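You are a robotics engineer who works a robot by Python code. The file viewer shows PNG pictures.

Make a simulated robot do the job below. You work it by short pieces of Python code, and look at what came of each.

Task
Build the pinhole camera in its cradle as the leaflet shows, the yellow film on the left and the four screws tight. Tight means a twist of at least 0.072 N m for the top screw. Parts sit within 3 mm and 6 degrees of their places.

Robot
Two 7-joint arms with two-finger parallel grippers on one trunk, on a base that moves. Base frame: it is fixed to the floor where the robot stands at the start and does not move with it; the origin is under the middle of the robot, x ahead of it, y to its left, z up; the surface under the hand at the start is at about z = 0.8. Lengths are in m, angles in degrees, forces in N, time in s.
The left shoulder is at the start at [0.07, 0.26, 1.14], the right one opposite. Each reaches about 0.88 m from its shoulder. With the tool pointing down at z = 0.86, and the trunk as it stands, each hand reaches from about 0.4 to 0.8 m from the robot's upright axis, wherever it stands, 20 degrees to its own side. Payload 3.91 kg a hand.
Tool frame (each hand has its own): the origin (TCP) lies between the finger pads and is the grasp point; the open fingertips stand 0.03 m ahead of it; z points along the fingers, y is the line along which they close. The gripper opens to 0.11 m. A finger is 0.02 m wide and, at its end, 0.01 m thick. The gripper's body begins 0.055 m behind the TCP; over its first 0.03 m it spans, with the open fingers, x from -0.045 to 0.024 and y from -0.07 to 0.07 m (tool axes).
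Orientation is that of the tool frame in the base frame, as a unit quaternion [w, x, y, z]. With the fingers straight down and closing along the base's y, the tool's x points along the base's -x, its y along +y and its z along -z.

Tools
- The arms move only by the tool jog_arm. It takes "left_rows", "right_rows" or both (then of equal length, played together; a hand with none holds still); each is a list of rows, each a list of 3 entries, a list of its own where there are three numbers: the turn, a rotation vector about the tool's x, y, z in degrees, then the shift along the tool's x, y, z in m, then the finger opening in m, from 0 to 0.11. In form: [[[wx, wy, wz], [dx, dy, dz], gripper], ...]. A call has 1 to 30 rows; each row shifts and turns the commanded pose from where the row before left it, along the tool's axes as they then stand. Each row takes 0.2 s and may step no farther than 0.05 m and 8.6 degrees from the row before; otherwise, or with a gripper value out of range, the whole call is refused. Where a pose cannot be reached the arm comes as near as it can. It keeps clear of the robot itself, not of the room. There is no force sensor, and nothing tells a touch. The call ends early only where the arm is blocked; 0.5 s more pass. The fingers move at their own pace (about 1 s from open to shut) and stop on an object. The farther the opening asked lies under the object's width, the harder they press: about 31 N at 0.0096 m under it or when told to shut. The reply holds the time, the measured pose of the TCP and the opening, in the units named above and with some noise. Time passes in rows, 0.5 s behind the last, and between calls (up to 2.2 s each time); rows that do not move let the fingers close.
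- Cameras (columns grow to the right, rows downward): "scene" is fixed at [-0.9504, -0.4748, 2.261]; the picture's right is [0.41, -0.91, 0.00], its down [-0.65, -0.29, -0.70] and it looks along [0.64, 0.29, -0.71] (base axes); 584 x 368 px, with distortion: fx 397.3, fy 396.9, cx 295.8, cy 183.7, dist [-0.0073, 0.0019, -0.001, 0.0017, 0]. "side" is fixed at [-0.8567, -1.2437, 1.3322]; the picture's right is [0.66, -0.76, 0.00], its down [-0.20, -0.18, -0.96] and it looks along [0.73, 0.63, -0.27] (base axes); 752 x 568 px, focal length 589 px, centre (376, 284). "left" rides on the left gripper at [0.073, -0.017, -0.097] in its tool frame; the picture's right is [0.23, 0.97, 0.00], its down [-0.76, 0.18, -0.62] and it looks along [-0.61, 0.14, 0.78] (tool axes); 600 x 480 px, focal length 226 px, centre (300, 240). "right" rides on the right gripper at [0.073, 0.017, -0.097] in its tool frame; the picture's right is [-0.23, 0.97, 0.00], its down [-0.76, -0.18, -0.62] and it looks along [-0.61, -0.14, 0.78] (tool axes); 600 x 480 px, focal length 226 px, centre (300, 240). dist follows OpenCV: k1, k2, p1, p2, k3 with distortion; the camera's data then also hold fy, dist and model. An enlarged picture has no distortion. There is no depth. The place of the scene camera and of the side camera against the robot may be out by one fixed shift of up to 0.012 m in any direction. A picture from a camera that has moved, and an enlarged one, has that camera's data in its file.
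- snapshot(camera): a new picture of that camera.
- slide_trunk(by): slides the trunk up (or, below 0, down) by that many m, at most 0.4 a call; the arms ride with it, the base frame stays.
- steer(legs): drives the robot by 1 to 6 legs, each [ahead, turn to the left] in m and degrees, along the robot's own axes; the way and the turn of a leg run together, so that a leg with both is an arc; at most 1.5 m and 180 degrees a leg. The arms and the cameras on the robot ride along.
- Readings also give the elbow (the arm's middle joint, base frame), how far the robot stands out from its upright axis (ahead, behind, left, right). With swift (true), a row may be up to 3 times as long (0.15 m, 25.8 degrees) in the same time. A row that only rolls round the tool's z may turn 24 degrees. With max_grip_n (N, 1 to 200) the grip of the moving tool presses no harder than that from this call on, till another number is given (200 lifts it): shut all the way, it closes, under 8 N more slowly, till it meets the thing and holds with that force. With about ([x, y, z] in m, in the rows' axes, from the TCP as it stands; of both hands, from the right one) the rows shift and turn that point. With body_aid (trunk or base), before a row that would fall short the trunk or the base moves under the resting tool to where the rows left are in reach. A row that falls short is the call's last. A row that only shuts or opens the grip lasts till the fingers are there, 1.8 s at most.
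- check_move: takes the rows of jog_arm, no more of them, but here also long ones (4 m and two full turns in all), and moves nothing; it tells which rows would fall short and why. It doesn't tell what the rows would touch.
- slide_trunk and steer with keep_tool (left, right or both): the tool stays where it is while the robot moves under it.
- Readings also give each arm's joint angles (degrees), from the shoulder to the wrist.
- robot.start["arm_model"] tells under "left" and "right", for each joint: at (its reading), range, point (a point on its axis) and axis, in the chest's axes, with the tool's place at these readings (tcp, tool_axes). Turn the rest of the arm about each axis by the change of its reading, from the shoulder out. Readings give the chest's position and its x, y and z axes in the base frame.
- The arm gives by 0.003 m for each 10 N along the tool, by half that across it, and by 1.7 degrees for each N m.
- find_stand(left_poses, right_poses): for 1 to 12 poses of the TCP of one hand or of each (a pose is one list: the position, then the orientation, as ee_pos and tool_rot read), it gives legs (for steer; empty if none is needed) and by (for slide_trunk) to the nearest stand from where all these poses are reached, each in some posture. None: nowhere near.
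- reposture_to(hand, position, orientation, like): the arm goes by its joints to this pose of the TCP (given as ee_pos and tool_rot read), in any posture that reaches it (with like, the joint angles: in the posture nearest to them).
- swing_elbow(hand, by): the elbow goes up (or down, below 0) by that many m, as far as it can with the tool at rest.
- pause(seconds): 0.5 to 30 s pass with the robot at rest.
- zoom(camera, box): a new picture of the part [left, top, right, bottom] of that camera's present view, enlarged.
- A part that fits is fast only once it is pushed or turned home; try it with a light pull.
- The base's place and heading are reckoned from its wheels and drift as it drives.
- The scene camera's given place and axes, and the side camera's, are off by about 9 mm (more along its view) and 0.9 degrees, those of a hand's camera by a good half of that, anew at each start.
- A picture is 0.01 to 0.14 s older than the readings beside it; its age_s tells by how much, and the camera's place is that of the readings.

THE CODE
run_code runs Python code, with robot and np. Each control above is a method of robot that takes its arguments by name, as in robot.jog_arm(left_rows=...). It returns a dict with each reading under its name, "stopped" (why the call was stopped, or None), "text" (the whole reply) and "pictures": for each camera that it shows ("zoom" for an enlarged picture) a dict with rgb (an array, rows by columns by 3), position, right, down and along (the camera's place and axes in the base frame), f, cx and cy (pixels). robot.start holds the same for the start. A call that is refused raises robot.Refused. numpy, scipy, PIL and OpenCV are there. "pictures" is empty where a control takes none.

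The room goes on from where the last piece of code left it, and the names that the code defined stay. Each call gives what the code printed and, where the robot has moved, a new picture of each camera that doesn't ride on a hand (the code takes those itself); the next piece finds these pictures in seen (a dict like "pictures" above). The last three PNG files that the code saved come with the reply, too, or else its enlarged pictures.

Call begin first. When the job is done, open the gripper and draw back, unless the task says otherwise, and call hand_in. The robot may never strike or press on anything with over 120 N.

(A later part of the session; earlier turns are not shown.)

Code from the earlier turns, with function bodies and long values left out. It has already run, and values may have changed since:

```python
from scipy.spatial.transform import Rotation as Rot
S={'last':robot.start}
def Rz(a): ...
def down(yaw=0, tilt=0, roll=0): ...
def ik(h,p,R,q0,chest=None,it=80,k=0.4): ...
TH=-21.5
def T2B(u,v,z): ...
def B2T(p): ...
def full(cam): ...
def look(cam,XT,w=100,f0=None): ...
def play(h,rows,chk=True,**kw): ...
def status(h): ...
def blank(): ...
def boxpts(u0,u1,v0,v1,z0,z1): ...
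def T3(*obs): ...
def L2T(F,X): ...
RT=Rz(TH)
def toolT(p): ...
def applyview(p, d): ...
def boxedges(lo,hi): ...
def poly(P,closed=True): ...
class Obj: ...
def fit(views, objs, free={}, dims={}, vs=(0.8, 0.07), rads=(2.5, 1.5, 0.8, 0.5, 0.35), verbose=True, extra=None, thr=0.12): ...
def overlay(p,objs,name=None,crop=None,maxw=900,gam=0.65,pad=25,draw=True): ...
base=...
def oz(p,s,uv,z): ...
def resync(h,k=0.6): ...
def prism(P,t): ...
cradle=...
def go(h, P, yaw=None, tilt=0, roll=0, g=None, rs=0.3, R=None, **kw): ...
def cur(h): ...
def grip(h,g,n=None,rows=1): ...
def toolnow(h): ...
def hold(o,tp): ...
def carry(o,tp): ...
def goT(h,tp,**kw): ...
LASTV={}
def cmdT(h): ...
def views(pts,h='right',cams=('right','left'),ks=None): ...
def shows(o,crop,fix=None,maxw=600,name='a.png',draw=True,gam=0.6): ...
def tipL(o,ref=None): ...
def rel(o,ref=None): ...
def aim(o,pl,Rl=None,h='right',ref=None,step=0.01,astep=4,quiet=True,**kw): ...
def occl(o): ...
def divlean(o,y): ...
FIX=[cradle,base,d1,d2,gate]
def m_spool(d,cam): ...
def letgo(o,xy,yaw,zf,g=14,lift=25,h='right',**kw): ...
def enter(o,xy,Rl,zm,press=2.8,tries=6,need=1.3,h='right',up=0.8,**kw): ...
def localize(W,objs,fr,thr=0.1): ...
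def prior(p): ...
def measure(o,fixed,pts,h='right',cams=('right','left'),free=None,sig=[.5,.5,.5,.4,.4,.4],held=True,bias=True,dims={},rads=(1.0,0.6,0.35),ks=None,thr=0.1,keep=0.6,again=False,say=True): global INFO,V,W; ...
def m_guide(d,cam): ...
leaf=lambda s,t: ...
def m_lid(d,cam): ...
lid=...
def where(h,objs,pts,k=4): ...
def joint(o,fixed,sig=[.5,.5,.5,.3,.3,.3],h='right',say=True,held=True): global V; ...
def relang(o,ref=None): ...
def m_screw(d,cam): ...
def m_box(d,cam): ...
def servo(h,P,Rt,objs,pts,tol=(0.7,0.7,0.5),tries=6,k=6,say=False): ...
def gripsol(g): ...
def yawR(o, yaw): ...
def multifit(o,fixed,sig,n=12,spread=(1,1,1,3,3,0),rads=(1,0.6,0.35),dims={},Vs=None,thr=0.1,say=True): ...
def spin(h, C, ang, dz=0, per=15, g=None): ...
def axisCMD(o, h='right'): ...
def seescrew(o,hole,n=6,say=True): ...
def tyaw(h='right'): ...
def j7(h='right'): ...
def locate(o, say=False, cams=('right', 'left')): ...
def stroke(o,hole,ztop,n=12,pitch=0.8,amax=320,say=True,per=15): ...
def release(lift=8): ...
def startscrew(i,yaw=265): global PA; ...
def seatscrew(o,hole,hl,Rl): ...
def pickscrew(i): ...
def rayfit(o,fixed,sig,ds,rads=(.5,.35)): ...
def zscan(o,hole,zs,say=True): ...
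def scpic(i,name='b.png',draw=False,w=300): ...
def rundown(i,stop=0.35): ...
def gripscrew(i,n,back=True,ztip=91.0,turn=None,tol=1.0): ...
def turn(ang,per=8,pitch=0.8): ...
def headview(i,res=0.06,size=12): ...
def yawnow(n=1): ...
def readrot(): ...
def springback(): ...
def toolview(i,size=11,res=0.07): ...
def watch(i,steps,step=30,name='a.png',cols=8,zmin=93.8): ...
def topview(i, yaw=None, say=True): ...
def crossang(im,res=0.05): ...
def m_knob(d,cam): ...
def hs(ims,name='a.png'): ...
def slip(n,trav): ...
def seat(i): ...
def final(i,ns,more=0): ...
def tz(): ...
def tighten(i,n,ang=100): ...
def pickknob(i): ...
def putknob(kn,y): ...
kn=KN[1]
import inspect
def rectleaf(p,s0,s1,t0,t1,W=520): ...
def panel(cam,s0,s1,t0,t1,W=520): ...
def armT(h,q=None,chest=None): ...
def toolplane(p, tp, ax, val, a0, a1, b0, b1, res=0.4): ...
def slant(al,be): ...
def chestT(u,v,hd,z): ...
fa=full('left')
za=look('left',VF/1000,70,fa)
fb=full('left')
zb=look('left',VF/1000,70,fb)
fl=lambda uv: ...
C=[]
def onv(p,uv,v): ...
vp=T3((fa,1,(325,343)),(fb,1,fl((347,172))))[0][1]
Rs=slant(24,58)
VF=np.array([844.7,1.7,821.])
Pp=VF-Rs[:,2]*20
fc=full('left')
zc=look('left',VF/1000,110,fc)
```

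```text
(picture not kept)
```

```python
def m_vf(d,cam):
    hx,hy,z0,z1,w,fx,fy,ft,fc,nx,ny,ox=[d[k] for k in('hx','hy','z0','z1','w','fx','fy','ft','fc','nx','ny','ox')]
    A=lambda *a:np.array(a,float)
    E=boxedges(A(-hx,-hy,z0),A(hx,hy,z1))
    if d.get('hole',1):
        for sx in(1,-1): E+=poly([(sx*hx,hy-w,z0+w),(sx*hx,hy-w,z1-w),(sx*hx,-hy+w,z1-w),(sx*hx,-hy+w,z0+w)])
    if d.get('foot',1):
        P=[(fx,fy-fc),(fx-fc,fy),(-fx+fc,fy),(-fx,fy-fc),(-fx,-fy+fc),(-fx+fc,-fy),(fx-fc,-fy),(fx,-fy+fc)]
        E+=poly([(x+ox,y,0) for x,y in P])+poly([(x+ox,y,ft) for x,y in P])
        E+=[((sx*nx,sy*ny,ft),(sx*nx,sy*ny,z0)) for sx in(1,-1) for sy in(1,-1)]+poly([(nx,ny,ft),(-nx,ny,ft),(-nx,-ny,ft),(nx,-ny,ft)])
    return E,[((-hx,-hy,z0),(hx,hy,z1)),((-nx,-ny,ft),(nx,ny,z0)),((-fx+ox+fc/2,-fy+fc/2,0),(fx+ox-fc/2,fy-fc/2,ft))]
vf=Obj('vf',m_vf,dict(hx=9,hy=13,z0=6.8,z1=32.5,w=3,fx=9,fy=9,ft=2,fc=1.5,nx=7,ny=5,ox=0),np.array([844.7,1.7,800.]),3.3)
Vv,I=fit([za,zb,zc],[vf],{'vf':[2,2,1,0.1,0.1,2]},{('vf',k):1 for k in('hx','hy','z0','z1','w','fx','fy','ft','nx','ny','ox')},rads=(1.5,1,0.6,0.35),verbose=False,thr=0.1)
print(vf.o,Rot.from_matrix(vf.R).as_euler('xyz',degrees=True),{k:round(float(v),2) for k,v in vf.d.items()},I['q'])
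print('last view offset',(toolT(Vv[2])[0]-toolT(zc)[0]).round(2), (toolT(zc)[0]-cmdT('left')[0]).round(2))
hs([overlay(q,[vf],maxw=450,gam=0.5,crop=L2T(vf.F,boxpts(-12,12,-15,15,-2,35))) for q in Vv])
```

```text
[844.1179   3.6869 800.0997] [-0.0034 -0.0378  3.6101] {'hx': 8.82, 'hy': 13.02, 'z0': 6.86, 'z1': 32.73, 'w': 1.68, 'fx': 8.79, 'fy': 9.22, 'ft': 1.99, 'fc': 1.5, 'nx': 6.87, 'ny': 5.06, 'ox': 0.05} {(0, 'vf'): (146, 199), (1, 'vf'): (211, 286), (2, 'vf'): (203, 248)}
last view offset [ 0.26 -0.94  0.55] [-1.53  1.36 -1.04]
at 1433 s; pictures: a.png
```

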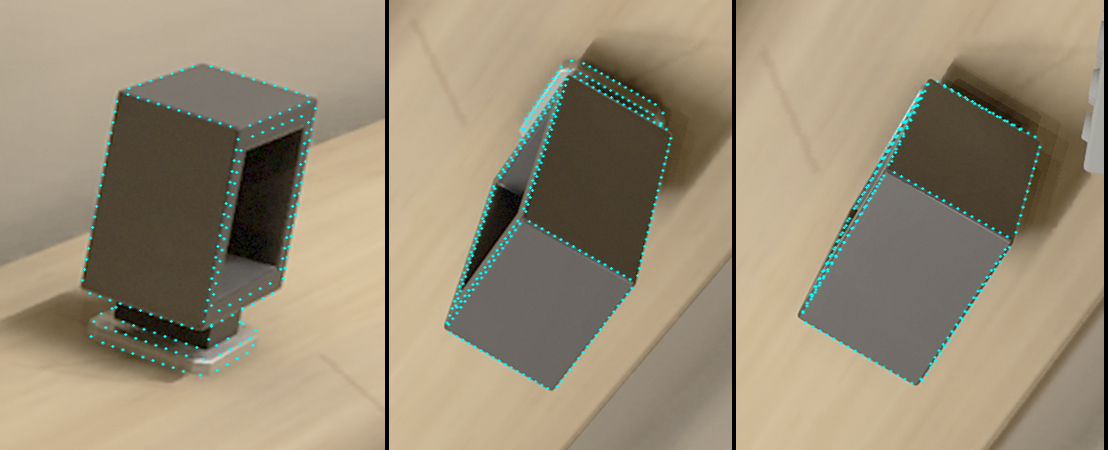

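```python
vf.d['w']=3.3
VF=vf.o+[0,0,21.5]; Pp=VF-Rs[:,2]*20
goT('left',(Pp-Rs[:,2]*25+[0.8,0,0.5],Rs),step=0.01,rs=0)
goT('left',(Pp+[0.8,0,0.5],Rs),step=0.006,rs=0)
fc=full('left'); zc=look('left',VF/1000,130,fc)
hs([fc['rgb'][::-1,::-1],overlay(zc,[vf],maxw=600)[::-1,::-1]],'b.png'); blank()
```

```text
l T [829.8  36.9 845. ] err [ 0.4 -1.7 -0.9] rot [ 0.03  0.24 -0.11] g 41.9 J [66, 47, -100, 70, -2, 11, -104]
l T [838.1  20.2 831.8] err [ 0.1  1.  -0.9] rot [-0.12  0.13 -0.19] g 41.9 J [65, 43, -100, 64, -2, 13, -104]
at 1435 s; pictures: scene, side, b.png, z.png
```

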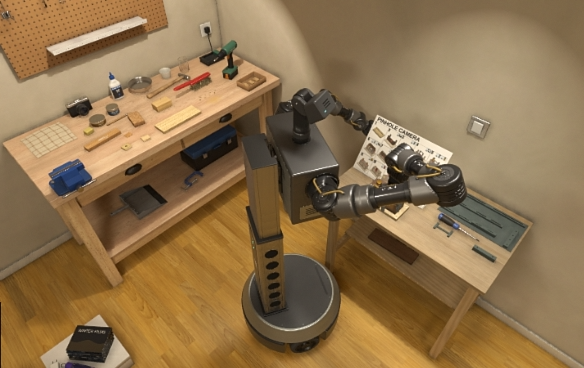

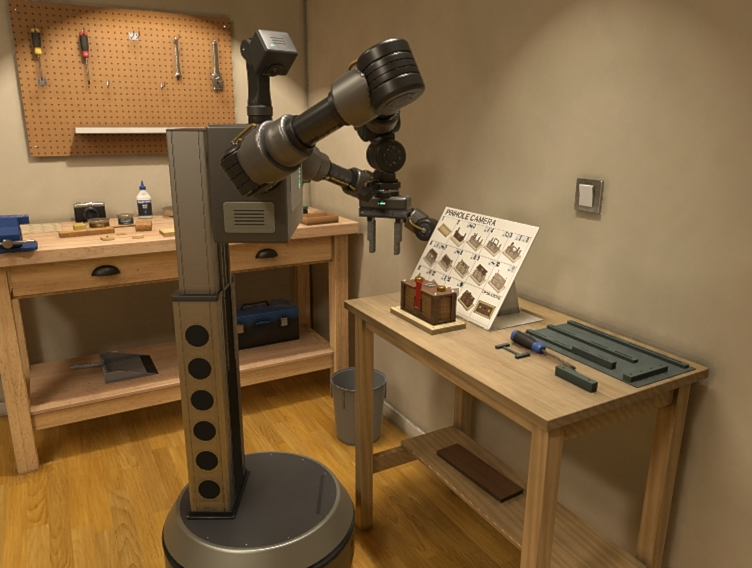

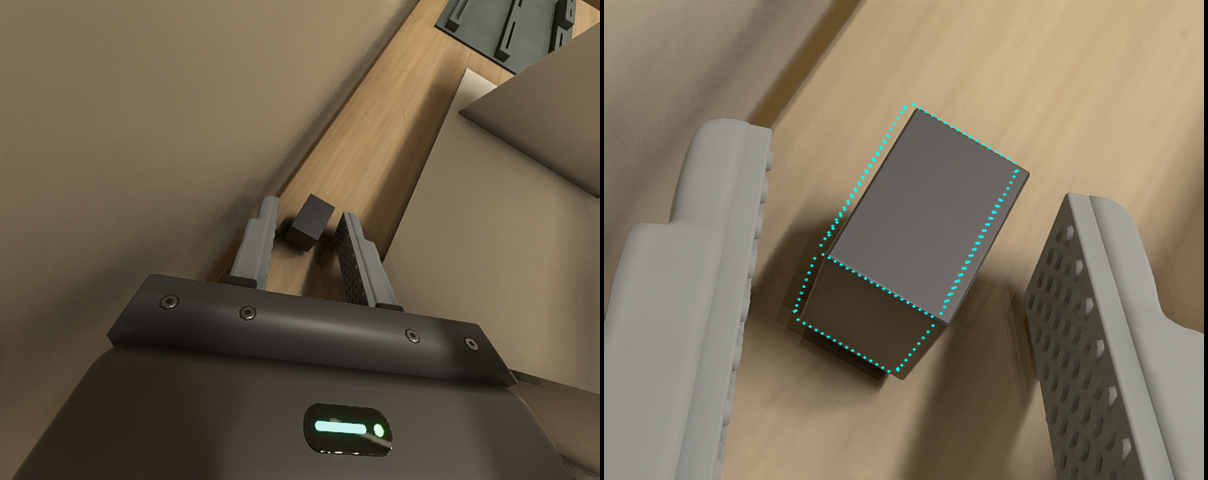

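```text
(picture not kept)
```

```python
grip('left',0,6,rows=4); S['last']=robot.pause(seconds=1.0); print(S['last']['left_opening'])
z1=look('left',VF/1000,130)
grip('left',0,14,rows=3)
z2=look('left',VF/1000,130)
hs([z1['rgb'][::-1,::-1],z2['rgb'][::-1,::-1]],'b.png'); blank()
```

```text
left opening 17.6
0.0176
left opening 17.9
at 1440 s; pictures: scene, side, b.png, z.png
```

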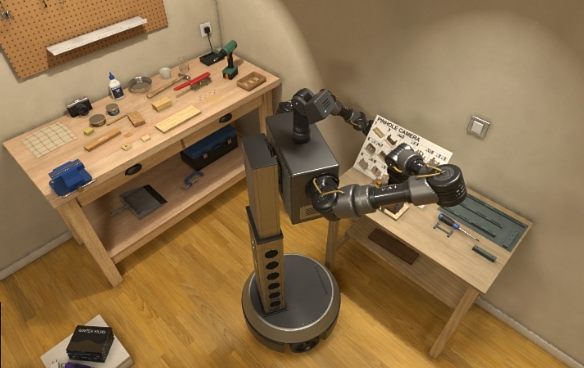

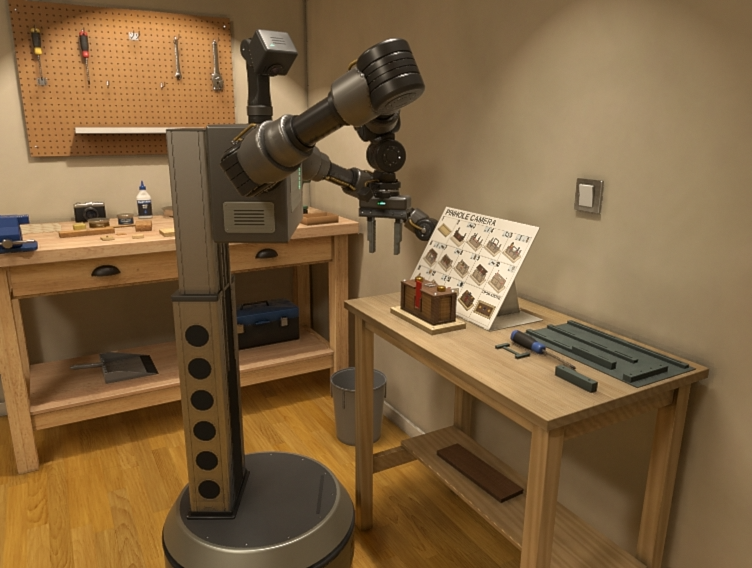

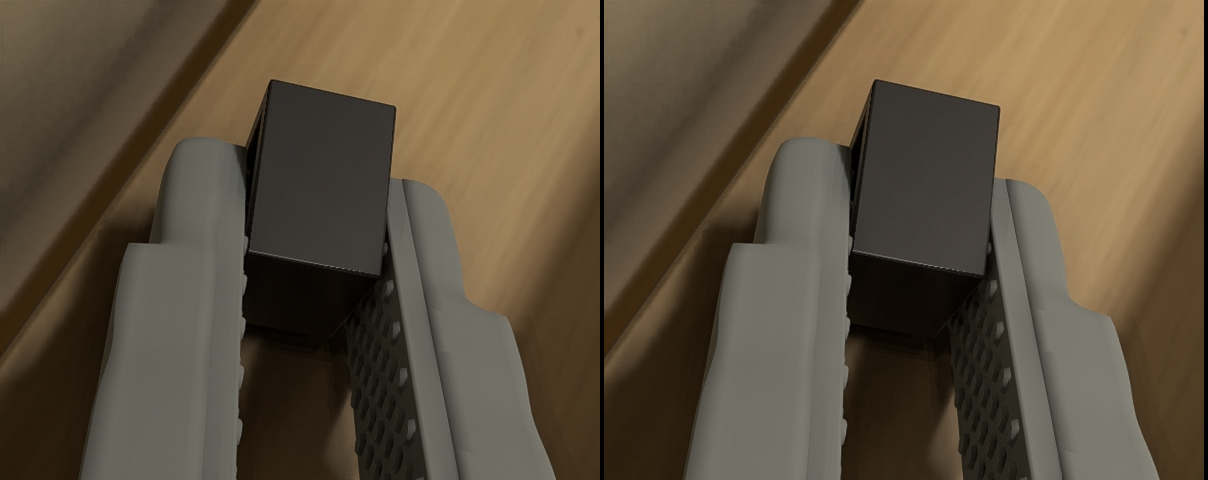

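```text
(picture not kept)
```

```python
vf.R=Rz(24); vf.o=vf.o+[0.5,0,0]; vf.d['hx']=9
Vv,I=fit([z2],[vf],{'vf':[2,2,0.2,0.5,0.5,2]},vs=(0.05,0.01),rads=(2.5,1.5,1,0.6,0.35),verbose=False,thr=0.1)
print(vf.o,Rot.from_matrix(vf.R).as_euler('xyz',degrees=True),I['q']); hold(vf,toolT(Vv[0])); print(vf.rel[0])
P0=cur('left'); go('left',P0+[-3,6,10],step=0.004,rs=0,quiet=True)
go('left',P0+[0,0,10]-Rs[:,2]*70,step=0.012,rs=0,quiet=True)
go('left',np.array([760,200,925.]),step=0.025); go('left',np.array([700,260,950.]),step=0.025)
carry(vf,toolnow('left')); z3=look('left',(vf.o+[0,0,20])/1000,130)
hs([overlay(Vv[0],[vf],maxw=600,draw=False)[::-1,::-1],overlay(z3,[vf],maxw=600)[::-1,::-1]],'b.png'); blank()
```

```text
[844.5908   2.3609 800.1296] [-0.0278 -0.0299 24.1407] {(0, 'vf'): (66, 110)}
[-15.5898   0.0672  33.3834]
l T [760.1 200.5 924.3] err [ 0.1  0.5 -0.7] rot [ 0.08  0.11 -0.04] g 17.9 J [69, 76, -99, 97, -6, 13, -108]
l T [700.  261.6 950.9] err [0.  1.6 0.9] rot [ 0.13 -0.    0.12] g 17.9 J [67, 90, -99, 108, -7, 14, -111]
at 1446 s; pictures: scene, side, b.png, z.png
```

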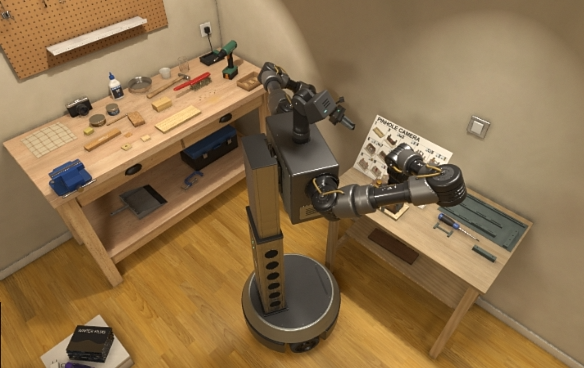

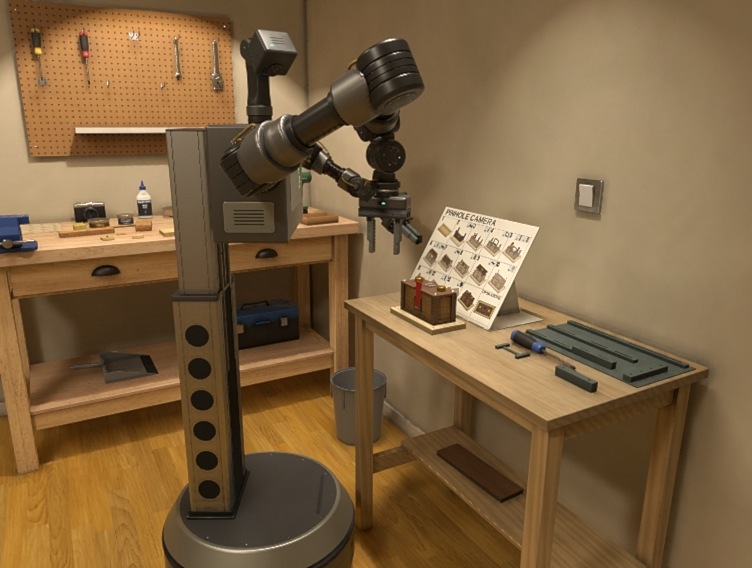

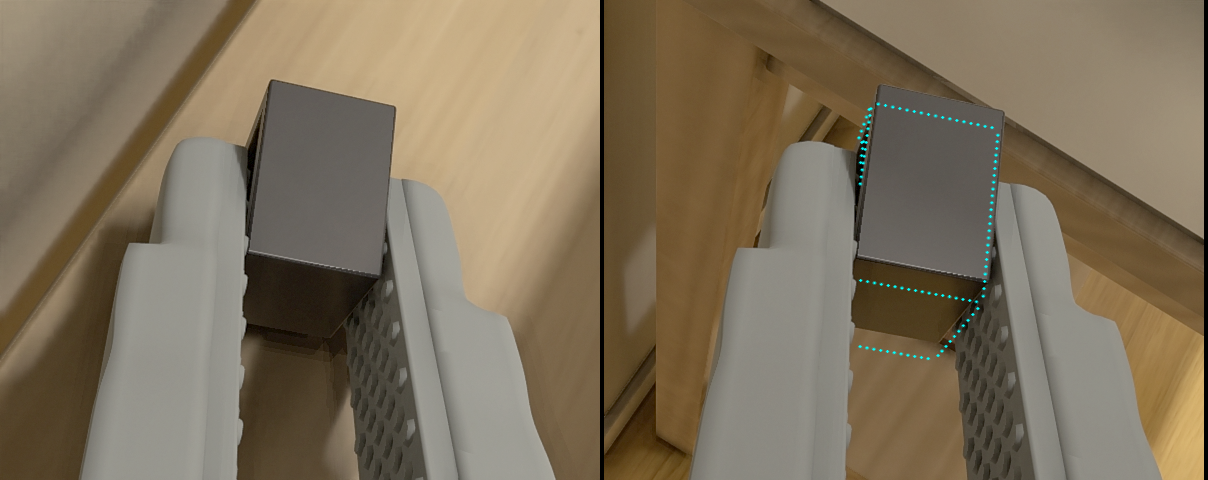

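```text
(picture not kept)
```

```python
grip('left',0,25,rows=2)
q=np.array(S['last']['left_joint angles'])
for P,al in [((620,230,1000),15),((545,160,1000),5),((530,40,1000),1.6),((530,-137,960),1.6),((504,-137,930),1.6)]:
    q,e,m=ik('left',T2B(*P)/1000,RT@slant(al,58),q); a=armT('left',q); print(P,q.round(0),round(e,4),round(m),'el',a[3],'wr',a[5])
q=np.array(S['last']['right_joint angles']); status('right')
for P,yw,tl in [((430,-330,1050),80,20),((535,-290,975),105,42)]:
    q,e,m=ik('right',T2B(*P)/1000,down(TH+yw,tl),q); a=armT('right',q); print(P,q.round(0),round(e,4),round(m),'el',a[3],'wr',a[5])
```

```text
left opening 17.7
(620, 230, 1000) [  69.   96.  -93.  124.  -15.   13. -112.] 0.0 20 el [ 403.  601. 1237.] wr [ 578.  386. 1101.]
(545, 160, 1000) [  66.   91.  -92.  135.  -17.    4. -114.] 0.0 9 el [ 432.  585. 1224.] wr [ 531.  321. 1101.]
(530, 40, 1000) [  68.   70.  -89.  137.  -22.  -13. -104.] 0.0 7 el [ 529.  498. 1177.] wr [ 526.  201. 1101.]
(530, -137, 960) [  67.   39.  -88.  119.  -23.  -26. -101.] 0.0 25 el [ 597.  317. 1114.] wr [ 526.   24. 1061.]
(504, -137, 930) [  61.   37.  -89.  120.  -20.  -30. -106.] 0.0 24 el [ 585.  315. 1082.] wr [ 500.   24. 1031.]
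r T [ 289.9 -292.  1070. ] err [-0.1  0.2 -0.3] rot [0. 0. 0.] g 47.7 J [123, 33, -108, 143, -68, 16, 128]
(430, -330, 1050) [ 114.   35. -116.  108.  -55.   26.   61.] 0.0 29 el [ 196. -517. 1357.] wr [ 419. -394. 1229.]
(535, -290, 975) [  97.   12. -123.   60.  -52.   62.   19.] 0.0 24 el [ 322. -424. 1266.] wr [ 568. -413. 1116.]
at 1447 s; pictures: scene, side
```

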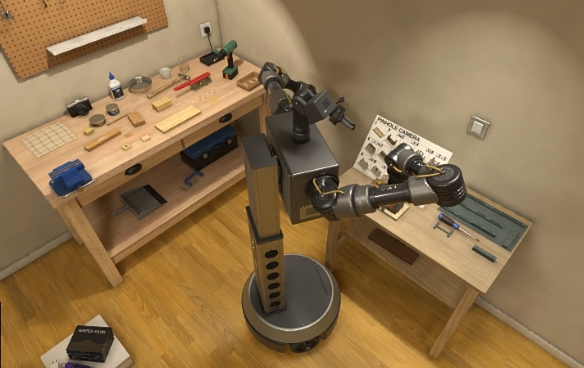

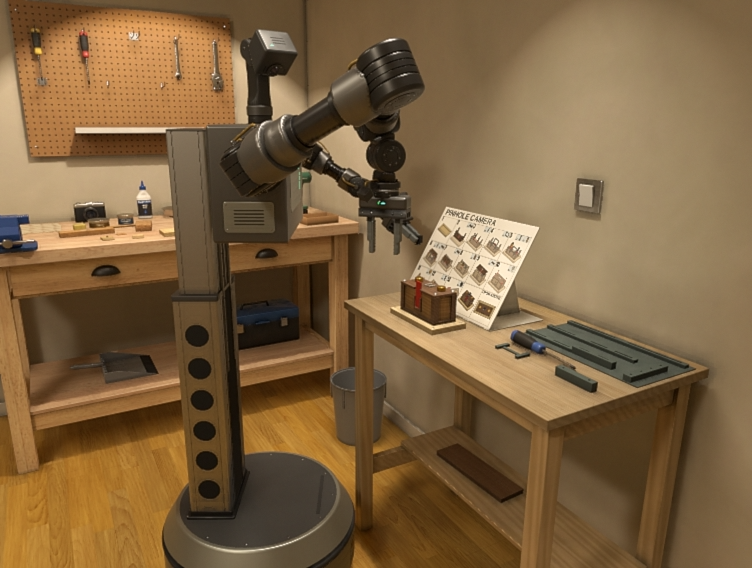

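```python
go('right',(430,-330,1050),80,20,quiet=True); go('right',(535,-290,975),105,42,g=110)
goT('left',(np.array([620,230,1000.]),slant(15,58)),quiet=True,step=0.03)
goT('left',(np.array([580,150,1000.]),slant(5,58)),quiet=True,step=0.03)
goT('left',(np.array([565,0,995.]),slant(1.6,58)),quiet=True,step=0.03)
goT('left',(np.array([540,-110,975.]),slant(1.6,58)),step=0.03)
carry(vf,toolnow('left'))
PV=L2T(base.F,boxpts(-55,55,-105,105,0,170))
W=views(PV,'left',('left','right'),{'left':4,'right':5})
hs([overlay(W[0],FIX+[vf],maxw=700)[::-1,::-1],overlay(W[1],FIX+[vf],maxw=700)])
```

```text
r T [ 535.3 -290.6  974.8] err [ 0.3 -0.6 -0.2] rot [ 0.09 -0.02  0.06] g 110.1 J [97, 12, -123, 61, -51, 62, 20]
l T [ 540.3 -110.7  972.9] err [ 0.3 -0.7 -2.1] rot [ 0.02 -0.05 -0.19] g 17.4 J [72, 44, -91, 122, -24, -23, -98]
at 1456 s; pictures: scene, side, z.png, a.png
```

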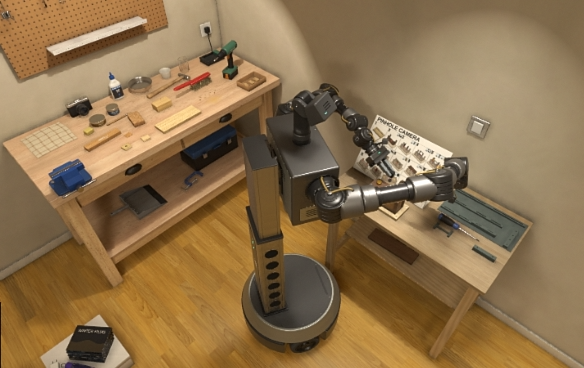

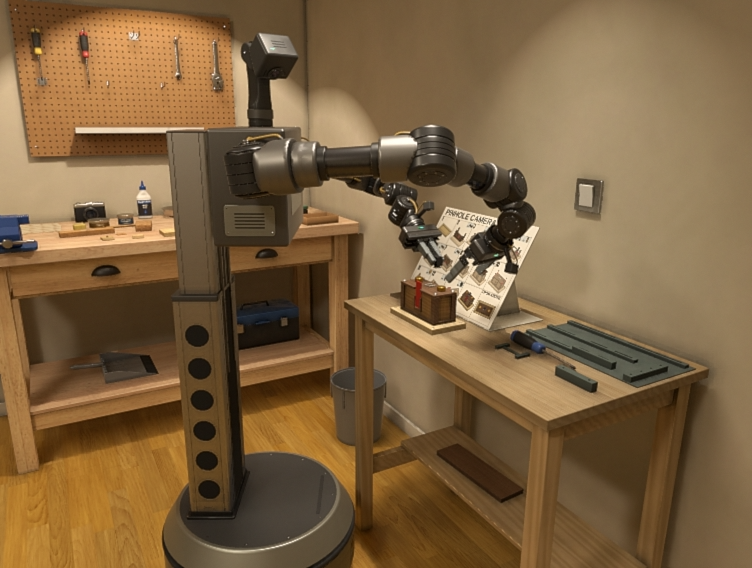

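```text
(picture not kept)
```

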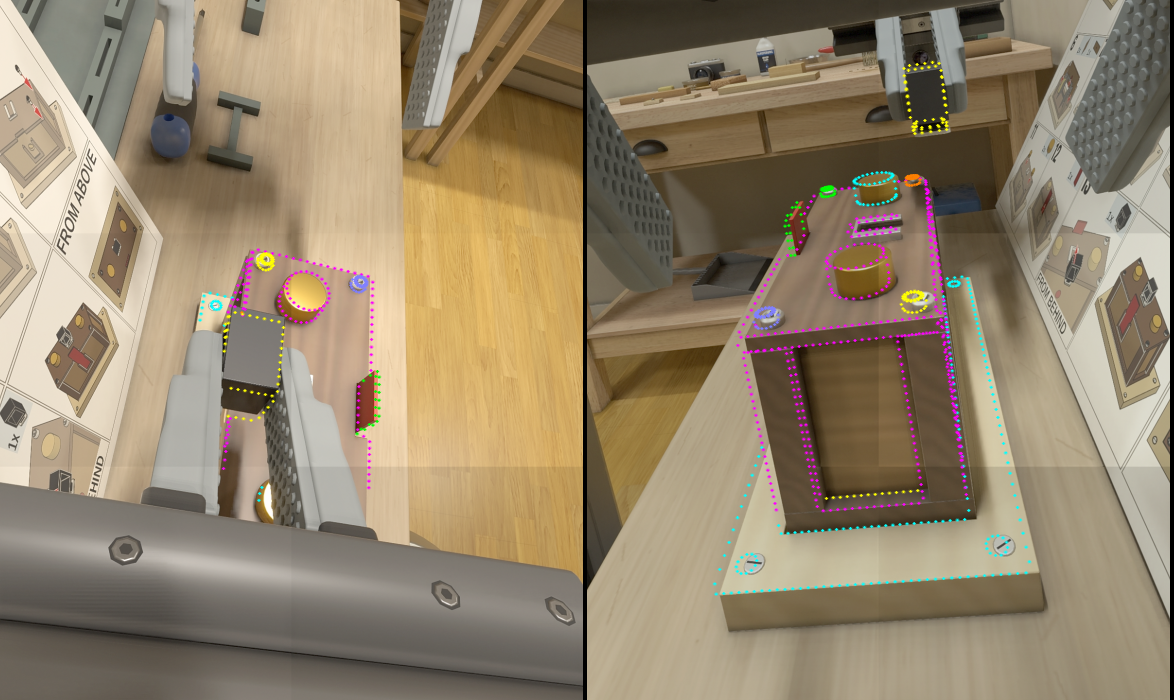

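```python
W2=[applyview(W[0],np.r_[-1.5,0,0,0,0,0]),applyview(W[1],np.r_[-3,0,0,0,0,0])]
V,I=localize(W2,FIX+[occl(vf)],{})
D=[]
for i,(p,w) in enumerate(zip(V,W)):
    d=toolT(p)[0]-toolT(w)[0]; D.append(d); print(p['cam'],d.round(2),Rot.from_matrix(toolT(p)[1]@toolT(w)[1].T).as_rotvec(degrees=True).round(2),np.sum([v for k,v in I['q'].items() if k[0]==i],0))
hs([overlay(V[0],FIX+[vf],maxw=800,crop=L2T(base.F,boxpts(-40,60,-90,40,80,160)))[::-1,::-1],overlay(V[1],FIX+[vf],maxw=800,crop=L2T(base.F,boxpts(-40,50,-90,90,20,165)))])
```

```text
left [-1.4  -0.82 -0.35] [-0.06  0.01 -0.11] [209 363]
right [-3.   -0.54  0.44] [ 0.09 -0.1  -0.14] [ 829 1225]
at 1456 s; pictures: a.png
```

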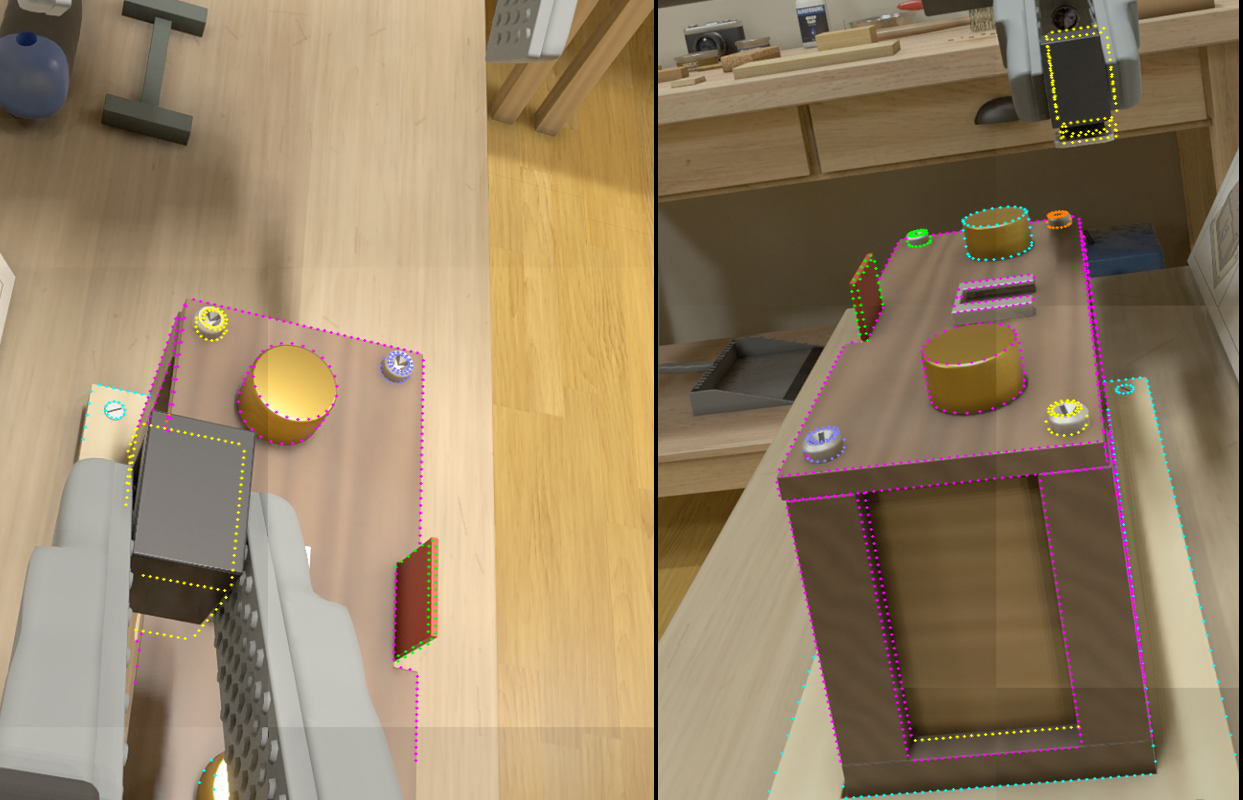

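```python
for x in FIX: x.o=x.o+np.array([2,0.7,0])
LASTV.clear(); vf.tip=np.zeros(3)
vf.rel=(vf.rel[0]+np.array([1.3,0,2.2]),vf.rel[1])
aim(vf,(36,0,104),0,h='left',step=0.012); resync('left',0.3)
PV=L2T(base.F,boxpts(-50,55,-100,60,20,135)); KV=dict(h='left',cams=('left','right'),ks={'left':5,'right':6})
measure(vf,FIX,PV,sig=[1.5,1.5,1.5,1.5,1,1],rads=(2.5,1.5,1,0.6,0.35),keep=0.3,**KV)
multifit(vf,FIX,[1,1,1,1.5,1,1],n=10,spread=(0.5,1.2,1,1.5,0.3,0.3))
CV=L2T(base.F,boxpts(-8,52,-22,22,86,140))
shows(vf,CV,maxw=700)
```

```text
vf @[ 35.94 0.17 102.32] [ 0.8 -0.9 -0.2] | 107/128 139/162 loc 181/224 699/948 slip [0.6 0.1 1. ] [ 0.5 -0.8 -0.1] dev [-0.9 0.2 -2.1]
 M vf @[ 35.93   0.6  102.28] [ 1.2 -0.9 -0. ] [(111, 126), (140, 160)]
at 1457 s; pictures: scene, side, z.png, a.png
```

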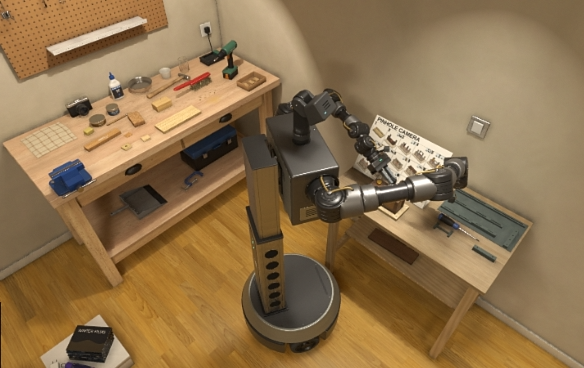

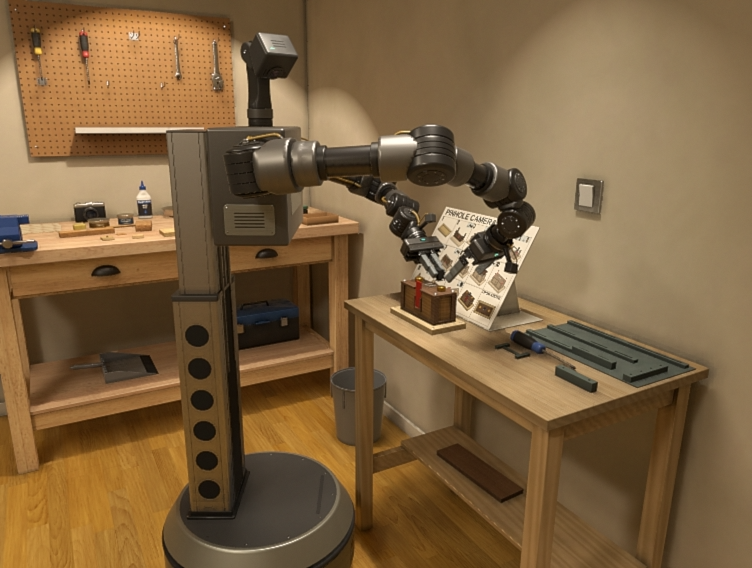

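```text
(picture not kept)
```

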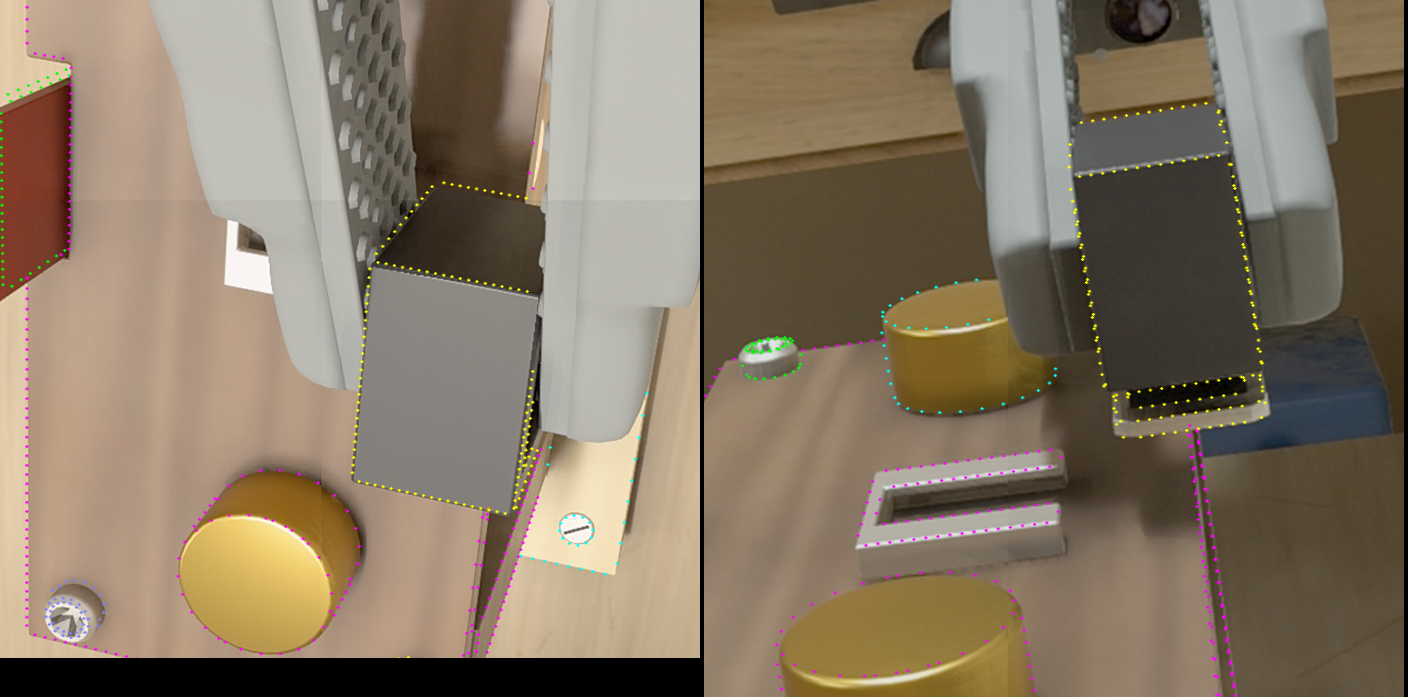

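```python
hold(vf,toolT(V[0])); print(rel(lid))
KV.update(sig=[.4,.4,.4,.4,.3,.3],keep=0.55)
aim(vf,(31.5,0,94),0,h='left',step=0.004); measure(vf,FIX,PV,**KV)
aim(vf,(31,0,91.5),0,h='left',step=0.002); measure(vf,FIX,PV,**KV)
CV=L2T(base.F,boxpts(-8,45,-16,16,88,126))
shows(vf,CV,maxw=700)
```

```text
lid @[-0.87  0.05 84.14] [-0.  -0.  -0.2]
vf @[31.12 1.3 94.38] [-0.3 0.1 -0.2] | 115/125 160/189 loc 225/265 713/927 slip [-0. -0. 0.] [-0. 0.1 -0.2] dev [-0.5 1.4 0.3]
vf @[30.16 0.93 92.14] [-0.3 -0.1 -0.2] | 108/125 165/192 loc 205/282 678/921 slip [ 0.1 -0.2 -0.2] [-0. -0.2 -0. ] dev [-0.9 0.9 0.7]
at 1459 s; pictures: scene, side, z.png, a.png
```

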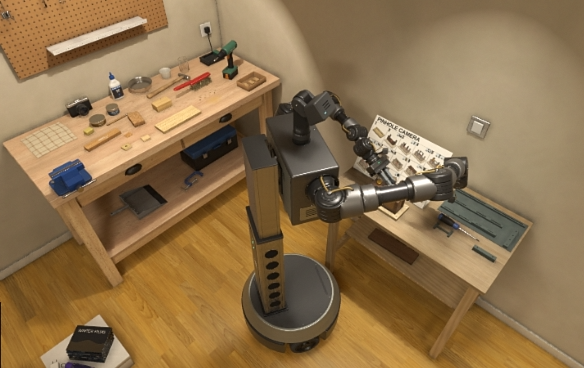

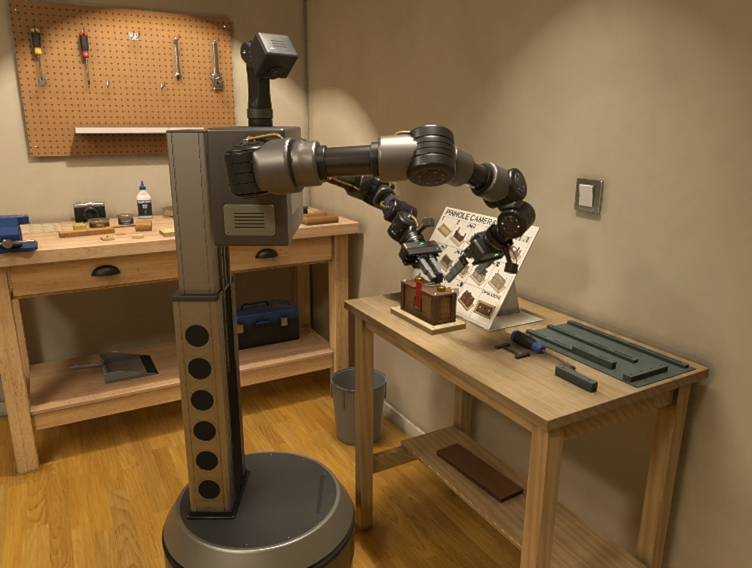

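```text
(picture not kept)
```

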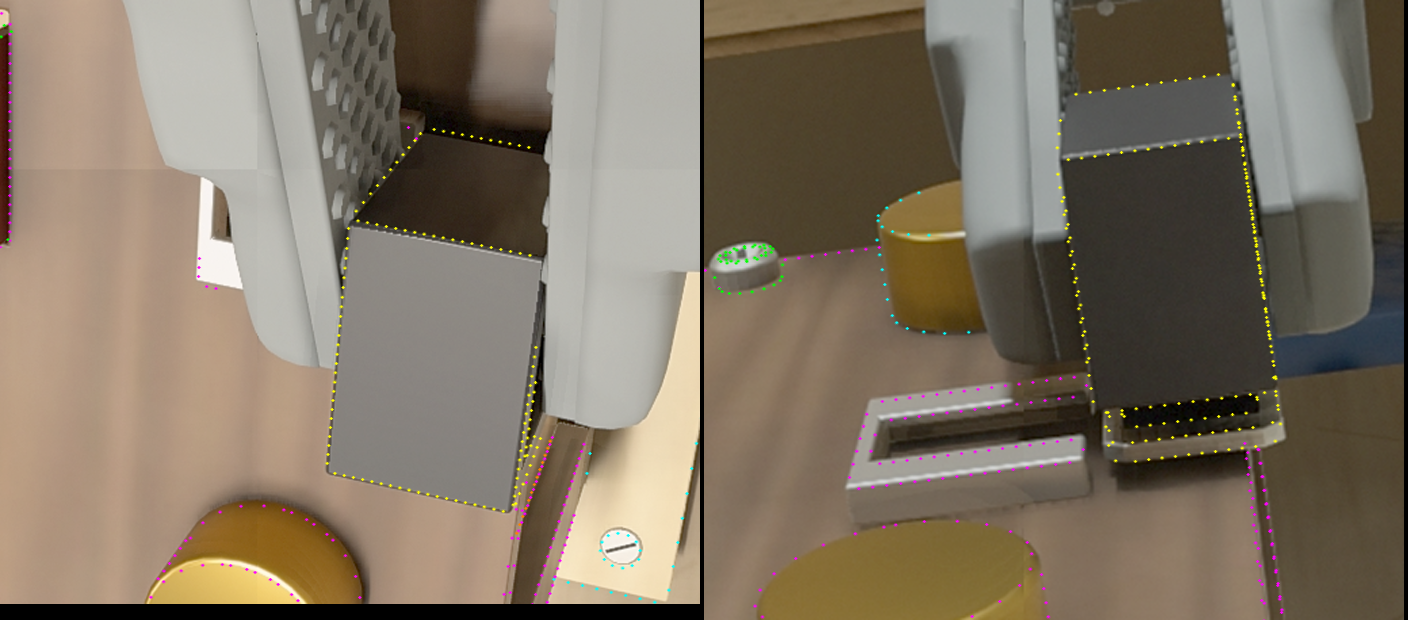

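```python
aim(vf,(30.8,0,89.2),0,h='left',step=0.002); measure(vf,FIX,PV,bias=False,**KV)
t=tipL(vf)
if t[2]<90.7 and abs(t[1])<1.2:
    aim(vf,(25,0,89.3),0,h='left',step=0.0015); measure(vf,FIX,PV,bias=False,**KV)
shows(vf,CV,maxw=700,draw=False)
```

```text
vf @[30.83 -0.32 90.66] [-0.2 0.3 -0.4] | 111/128 167/194 loc 245/282 655/910 slip [ 0. -0.1 0.2] [-0.2 -0. -0.2] dev [ 0.3 -0.2 1.2]
vf @[24.67 0.18 91.15] [-0.3 0.4 -0.3] | 109/128 135/173 loc 241/294 676/929 slip [-0.1 -0.1 -0. ] [-0.1 0.1 0. ] dev [0. 0.4 1.8]
at 1461 s; pictures: scene, side, z.png, a.png
```

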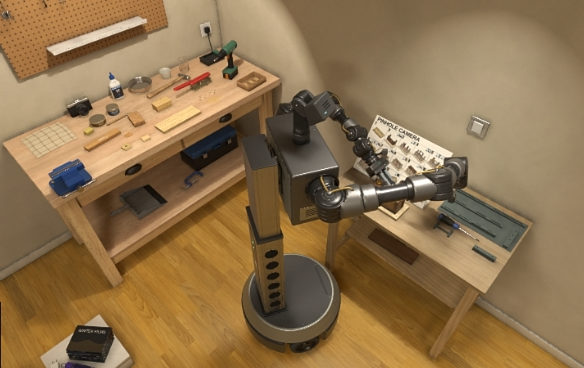

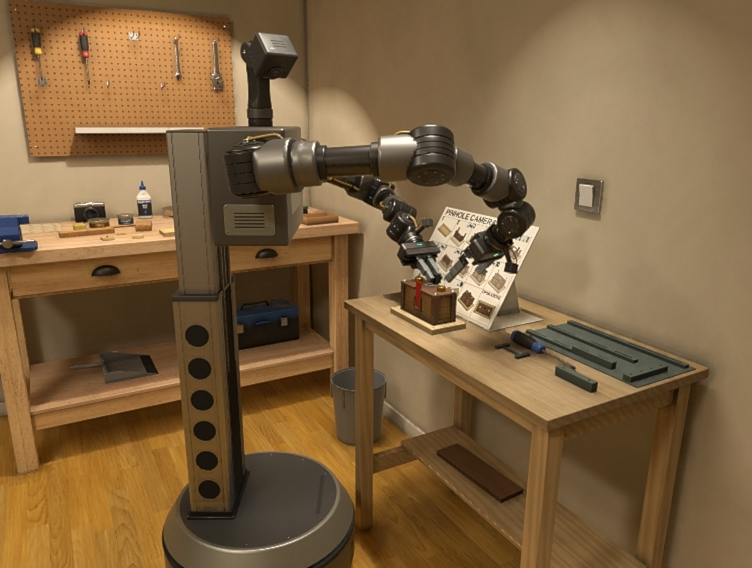

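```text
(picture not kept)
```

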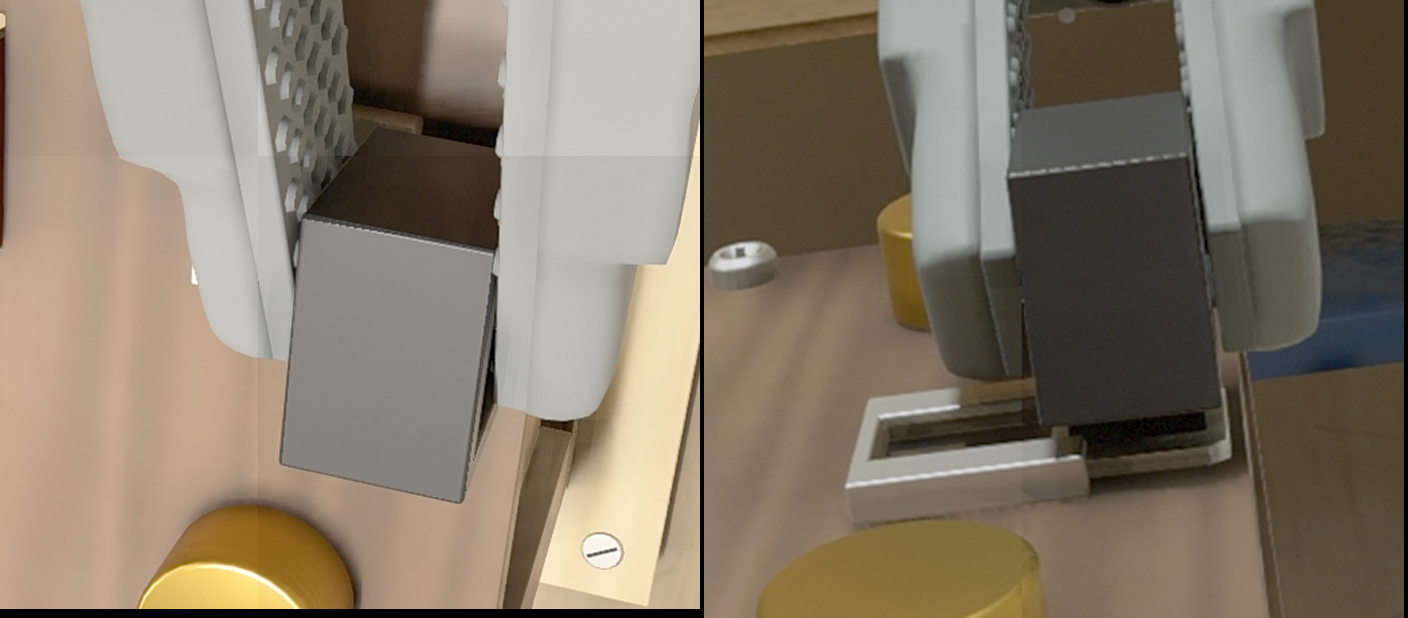

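```python
b00=base.o.copy()
for x in (20,14,9):
    aim(vf,(x,0,88.8),0,h='left',step=0.002); measure(vf,FIX,PV,bias=False,**KV)
    print('   base',rel(base,cradle))
    if tipL(vf)[0]>x+2: break
shows(vf,CV,maxw=700,draw=False)
```

```text
vf @[20.06 -0.16 90.63] [-0.1 -0.2 0.3] | 109/127 121/156 loc 228/273 675/918 slip [-0. -0.1 -0.1] [-0.1 0. 0.1] dev [-0.1 -0. 1.9]
   base base @[ 0.55 -0.6   7.47] [-0.   0.   0.1]
vf @[13.87 -0.09 90.63] [-0.2 -0.2 0.3] | 119/128 82/117 loc 243/267 685/949 slip [0. 0.1 0.2] [-0. 0. 0.] dev [-0.4 -0.2 1.6]
   base base @[ 0.5  -0.66  7.48] [-0.  0.  0.]
vf @[ 8.2 -0.11 90.61] [ 0.1 0.1 -0.1] | 115/128 75/109 loc 235/282 681/950 slip [-0. -0. -0.1] [ 0. -0. 0.] dev [-0.7 -0.1 1.9]
   base base @[ 0.51 -0.66  7.48] [-0.  0.  0.]
at 1464 s; pictures: scene, side, z.png, a.png
```

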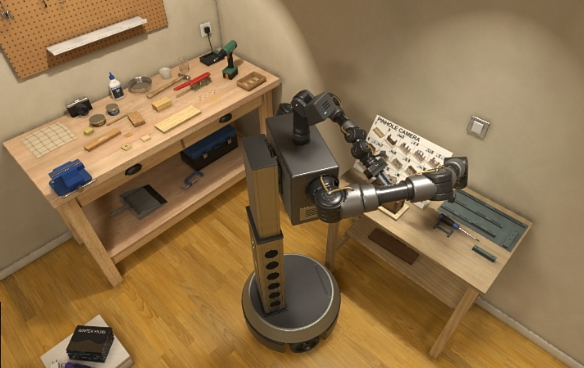

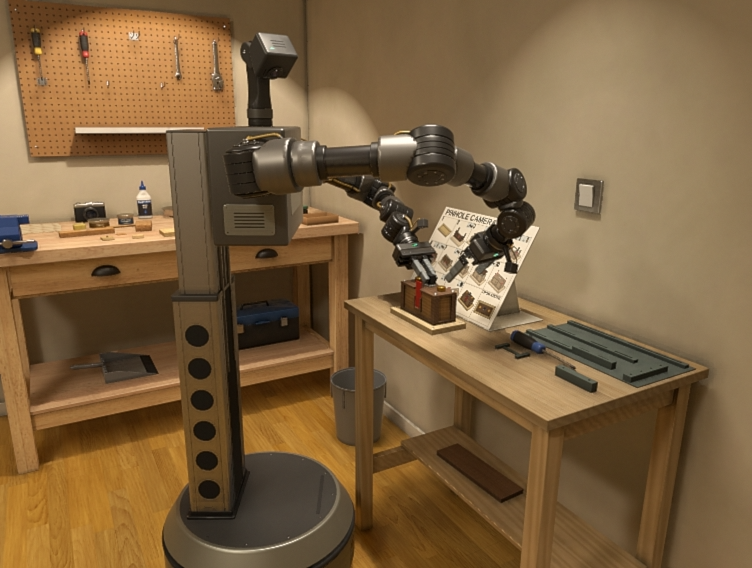

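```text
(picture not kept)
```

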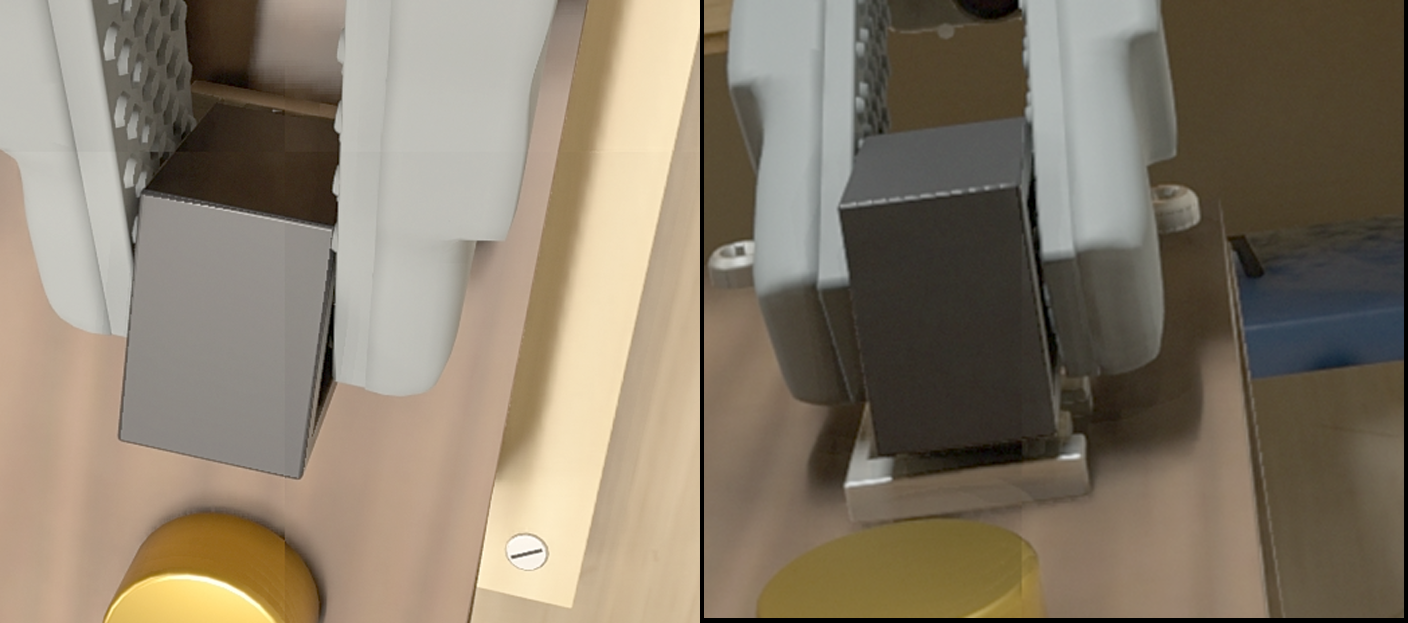

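```python
FR={'base':[0.8,0.4,0.1,0.05,0.3,0.15]}
for x in (6,4.5,3.2):
    aim(vf,(x,0,89.0),0,h='left',step=0.001); measure(vf,FIX,PV,bias=False,free=FR,**KV)
    print('   ',rel(base,cradle))
    if abs(Rot.from_matrix(cradle.R.T@base.R).as_euler('xyz',degrees=True)[1])>0.8: break
shows(vf,CV,maxw=700,draw=False)
```

```text
Traceback (most recent call last):
  File "code173", line 3, in <module>
    aim(vf,(x,0,89.0),0,h='left',step=0.001); measure(vf,FIX,PV,bias=False,free=FR,**KV)
    ~~~^^^^^^^^^^^^^^^^^^^^^^^^^^^^^^^^^^^^^
  File "code49", line 8, in aim
    tp=toolfor(o,L2T(ref.F,np.array(pl,float)-Rl@tipof(o)),ref.R@Rl); B=BIAS[h]
                 ~~~^^^^^^^^^^^^^^^^^^^^^^^^^^^^^^^^^^^^^^
  File "code32", line 24, in L2T
    def L2T(F,X): return np.asarray(X,float)@FR(F).T+np.asarray(F[0],float)
                                             ~~^^^
TypeError: 'dict' object is not callable
at 1464 s; pictures: none, as the robot has not moved
```

```python
FREEB=FR
def FR(F): return Rz(F[1]) if np.isscalar(F[1]) else np.asarray(F[1],float)
print(rel(vf),rel(base,cradle)); assert abs(tipL(vf)[0]-8.2)<0.1
for x in (6,4.5,3.2):
    aim(vf,(x,0,89.0),0,h='left',step=0.001); measure(vf,FIX,PV,bias=False,free=FREEB,**KV)
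    print('   ',rel(base,cradle))
    if abs(Rot.from_matrix(cradle.R.T@base.R).as_euler('xyz',degrees=True)[1])>0.8: break
shows(vf,CV,maxw=700,draw=False)
```

```text
vf @[ 8.2  -0.11 90.61] [ 0.1  0.1 -0.1] base @[ 0.51 -0.66  7.48] [-0.  0.  0.]
vf @[ 6.56 -0.09 90.75] [ 0. 0.3 -0. ] | 106/126 66/123 loc 166/227 691/947 slip [-0.1 -0.1 -0. ] [-0.1 0.1 -0. ] dev [ 0.3 -0. 1.8] (POOR)
    base @[ 0.31 -0.65  7.49] [-0.1 -0.1  0. ]
vf @[ 6.06 0.03 90.57] [-0. 0. -0.3] | 105/127 44/105 loc 156/236 640/949 slip [-0. -0. -0.1] [-0. 0. -0.] dev [1.6 0. 1.6] (POOR)
    base @[ 0.4  -0.77  7.46] [-0.  -0.1  0.4]
vf @[ 6.79 -0.72 90.42] [-0.2 0.3 -0.1] | 122/129 33/102 loc 152/224 586/928 slip [-0. 0.1 0.1] [-0. 0.1 -0. ] dev [ 2.9 -0.4 1.3] (POOR)
    base @[ 0.66 -0.6   7.49] [-0.1 -0.6  0.6]
at 1467 s; pictures: scene, side, z.png, a.png
```

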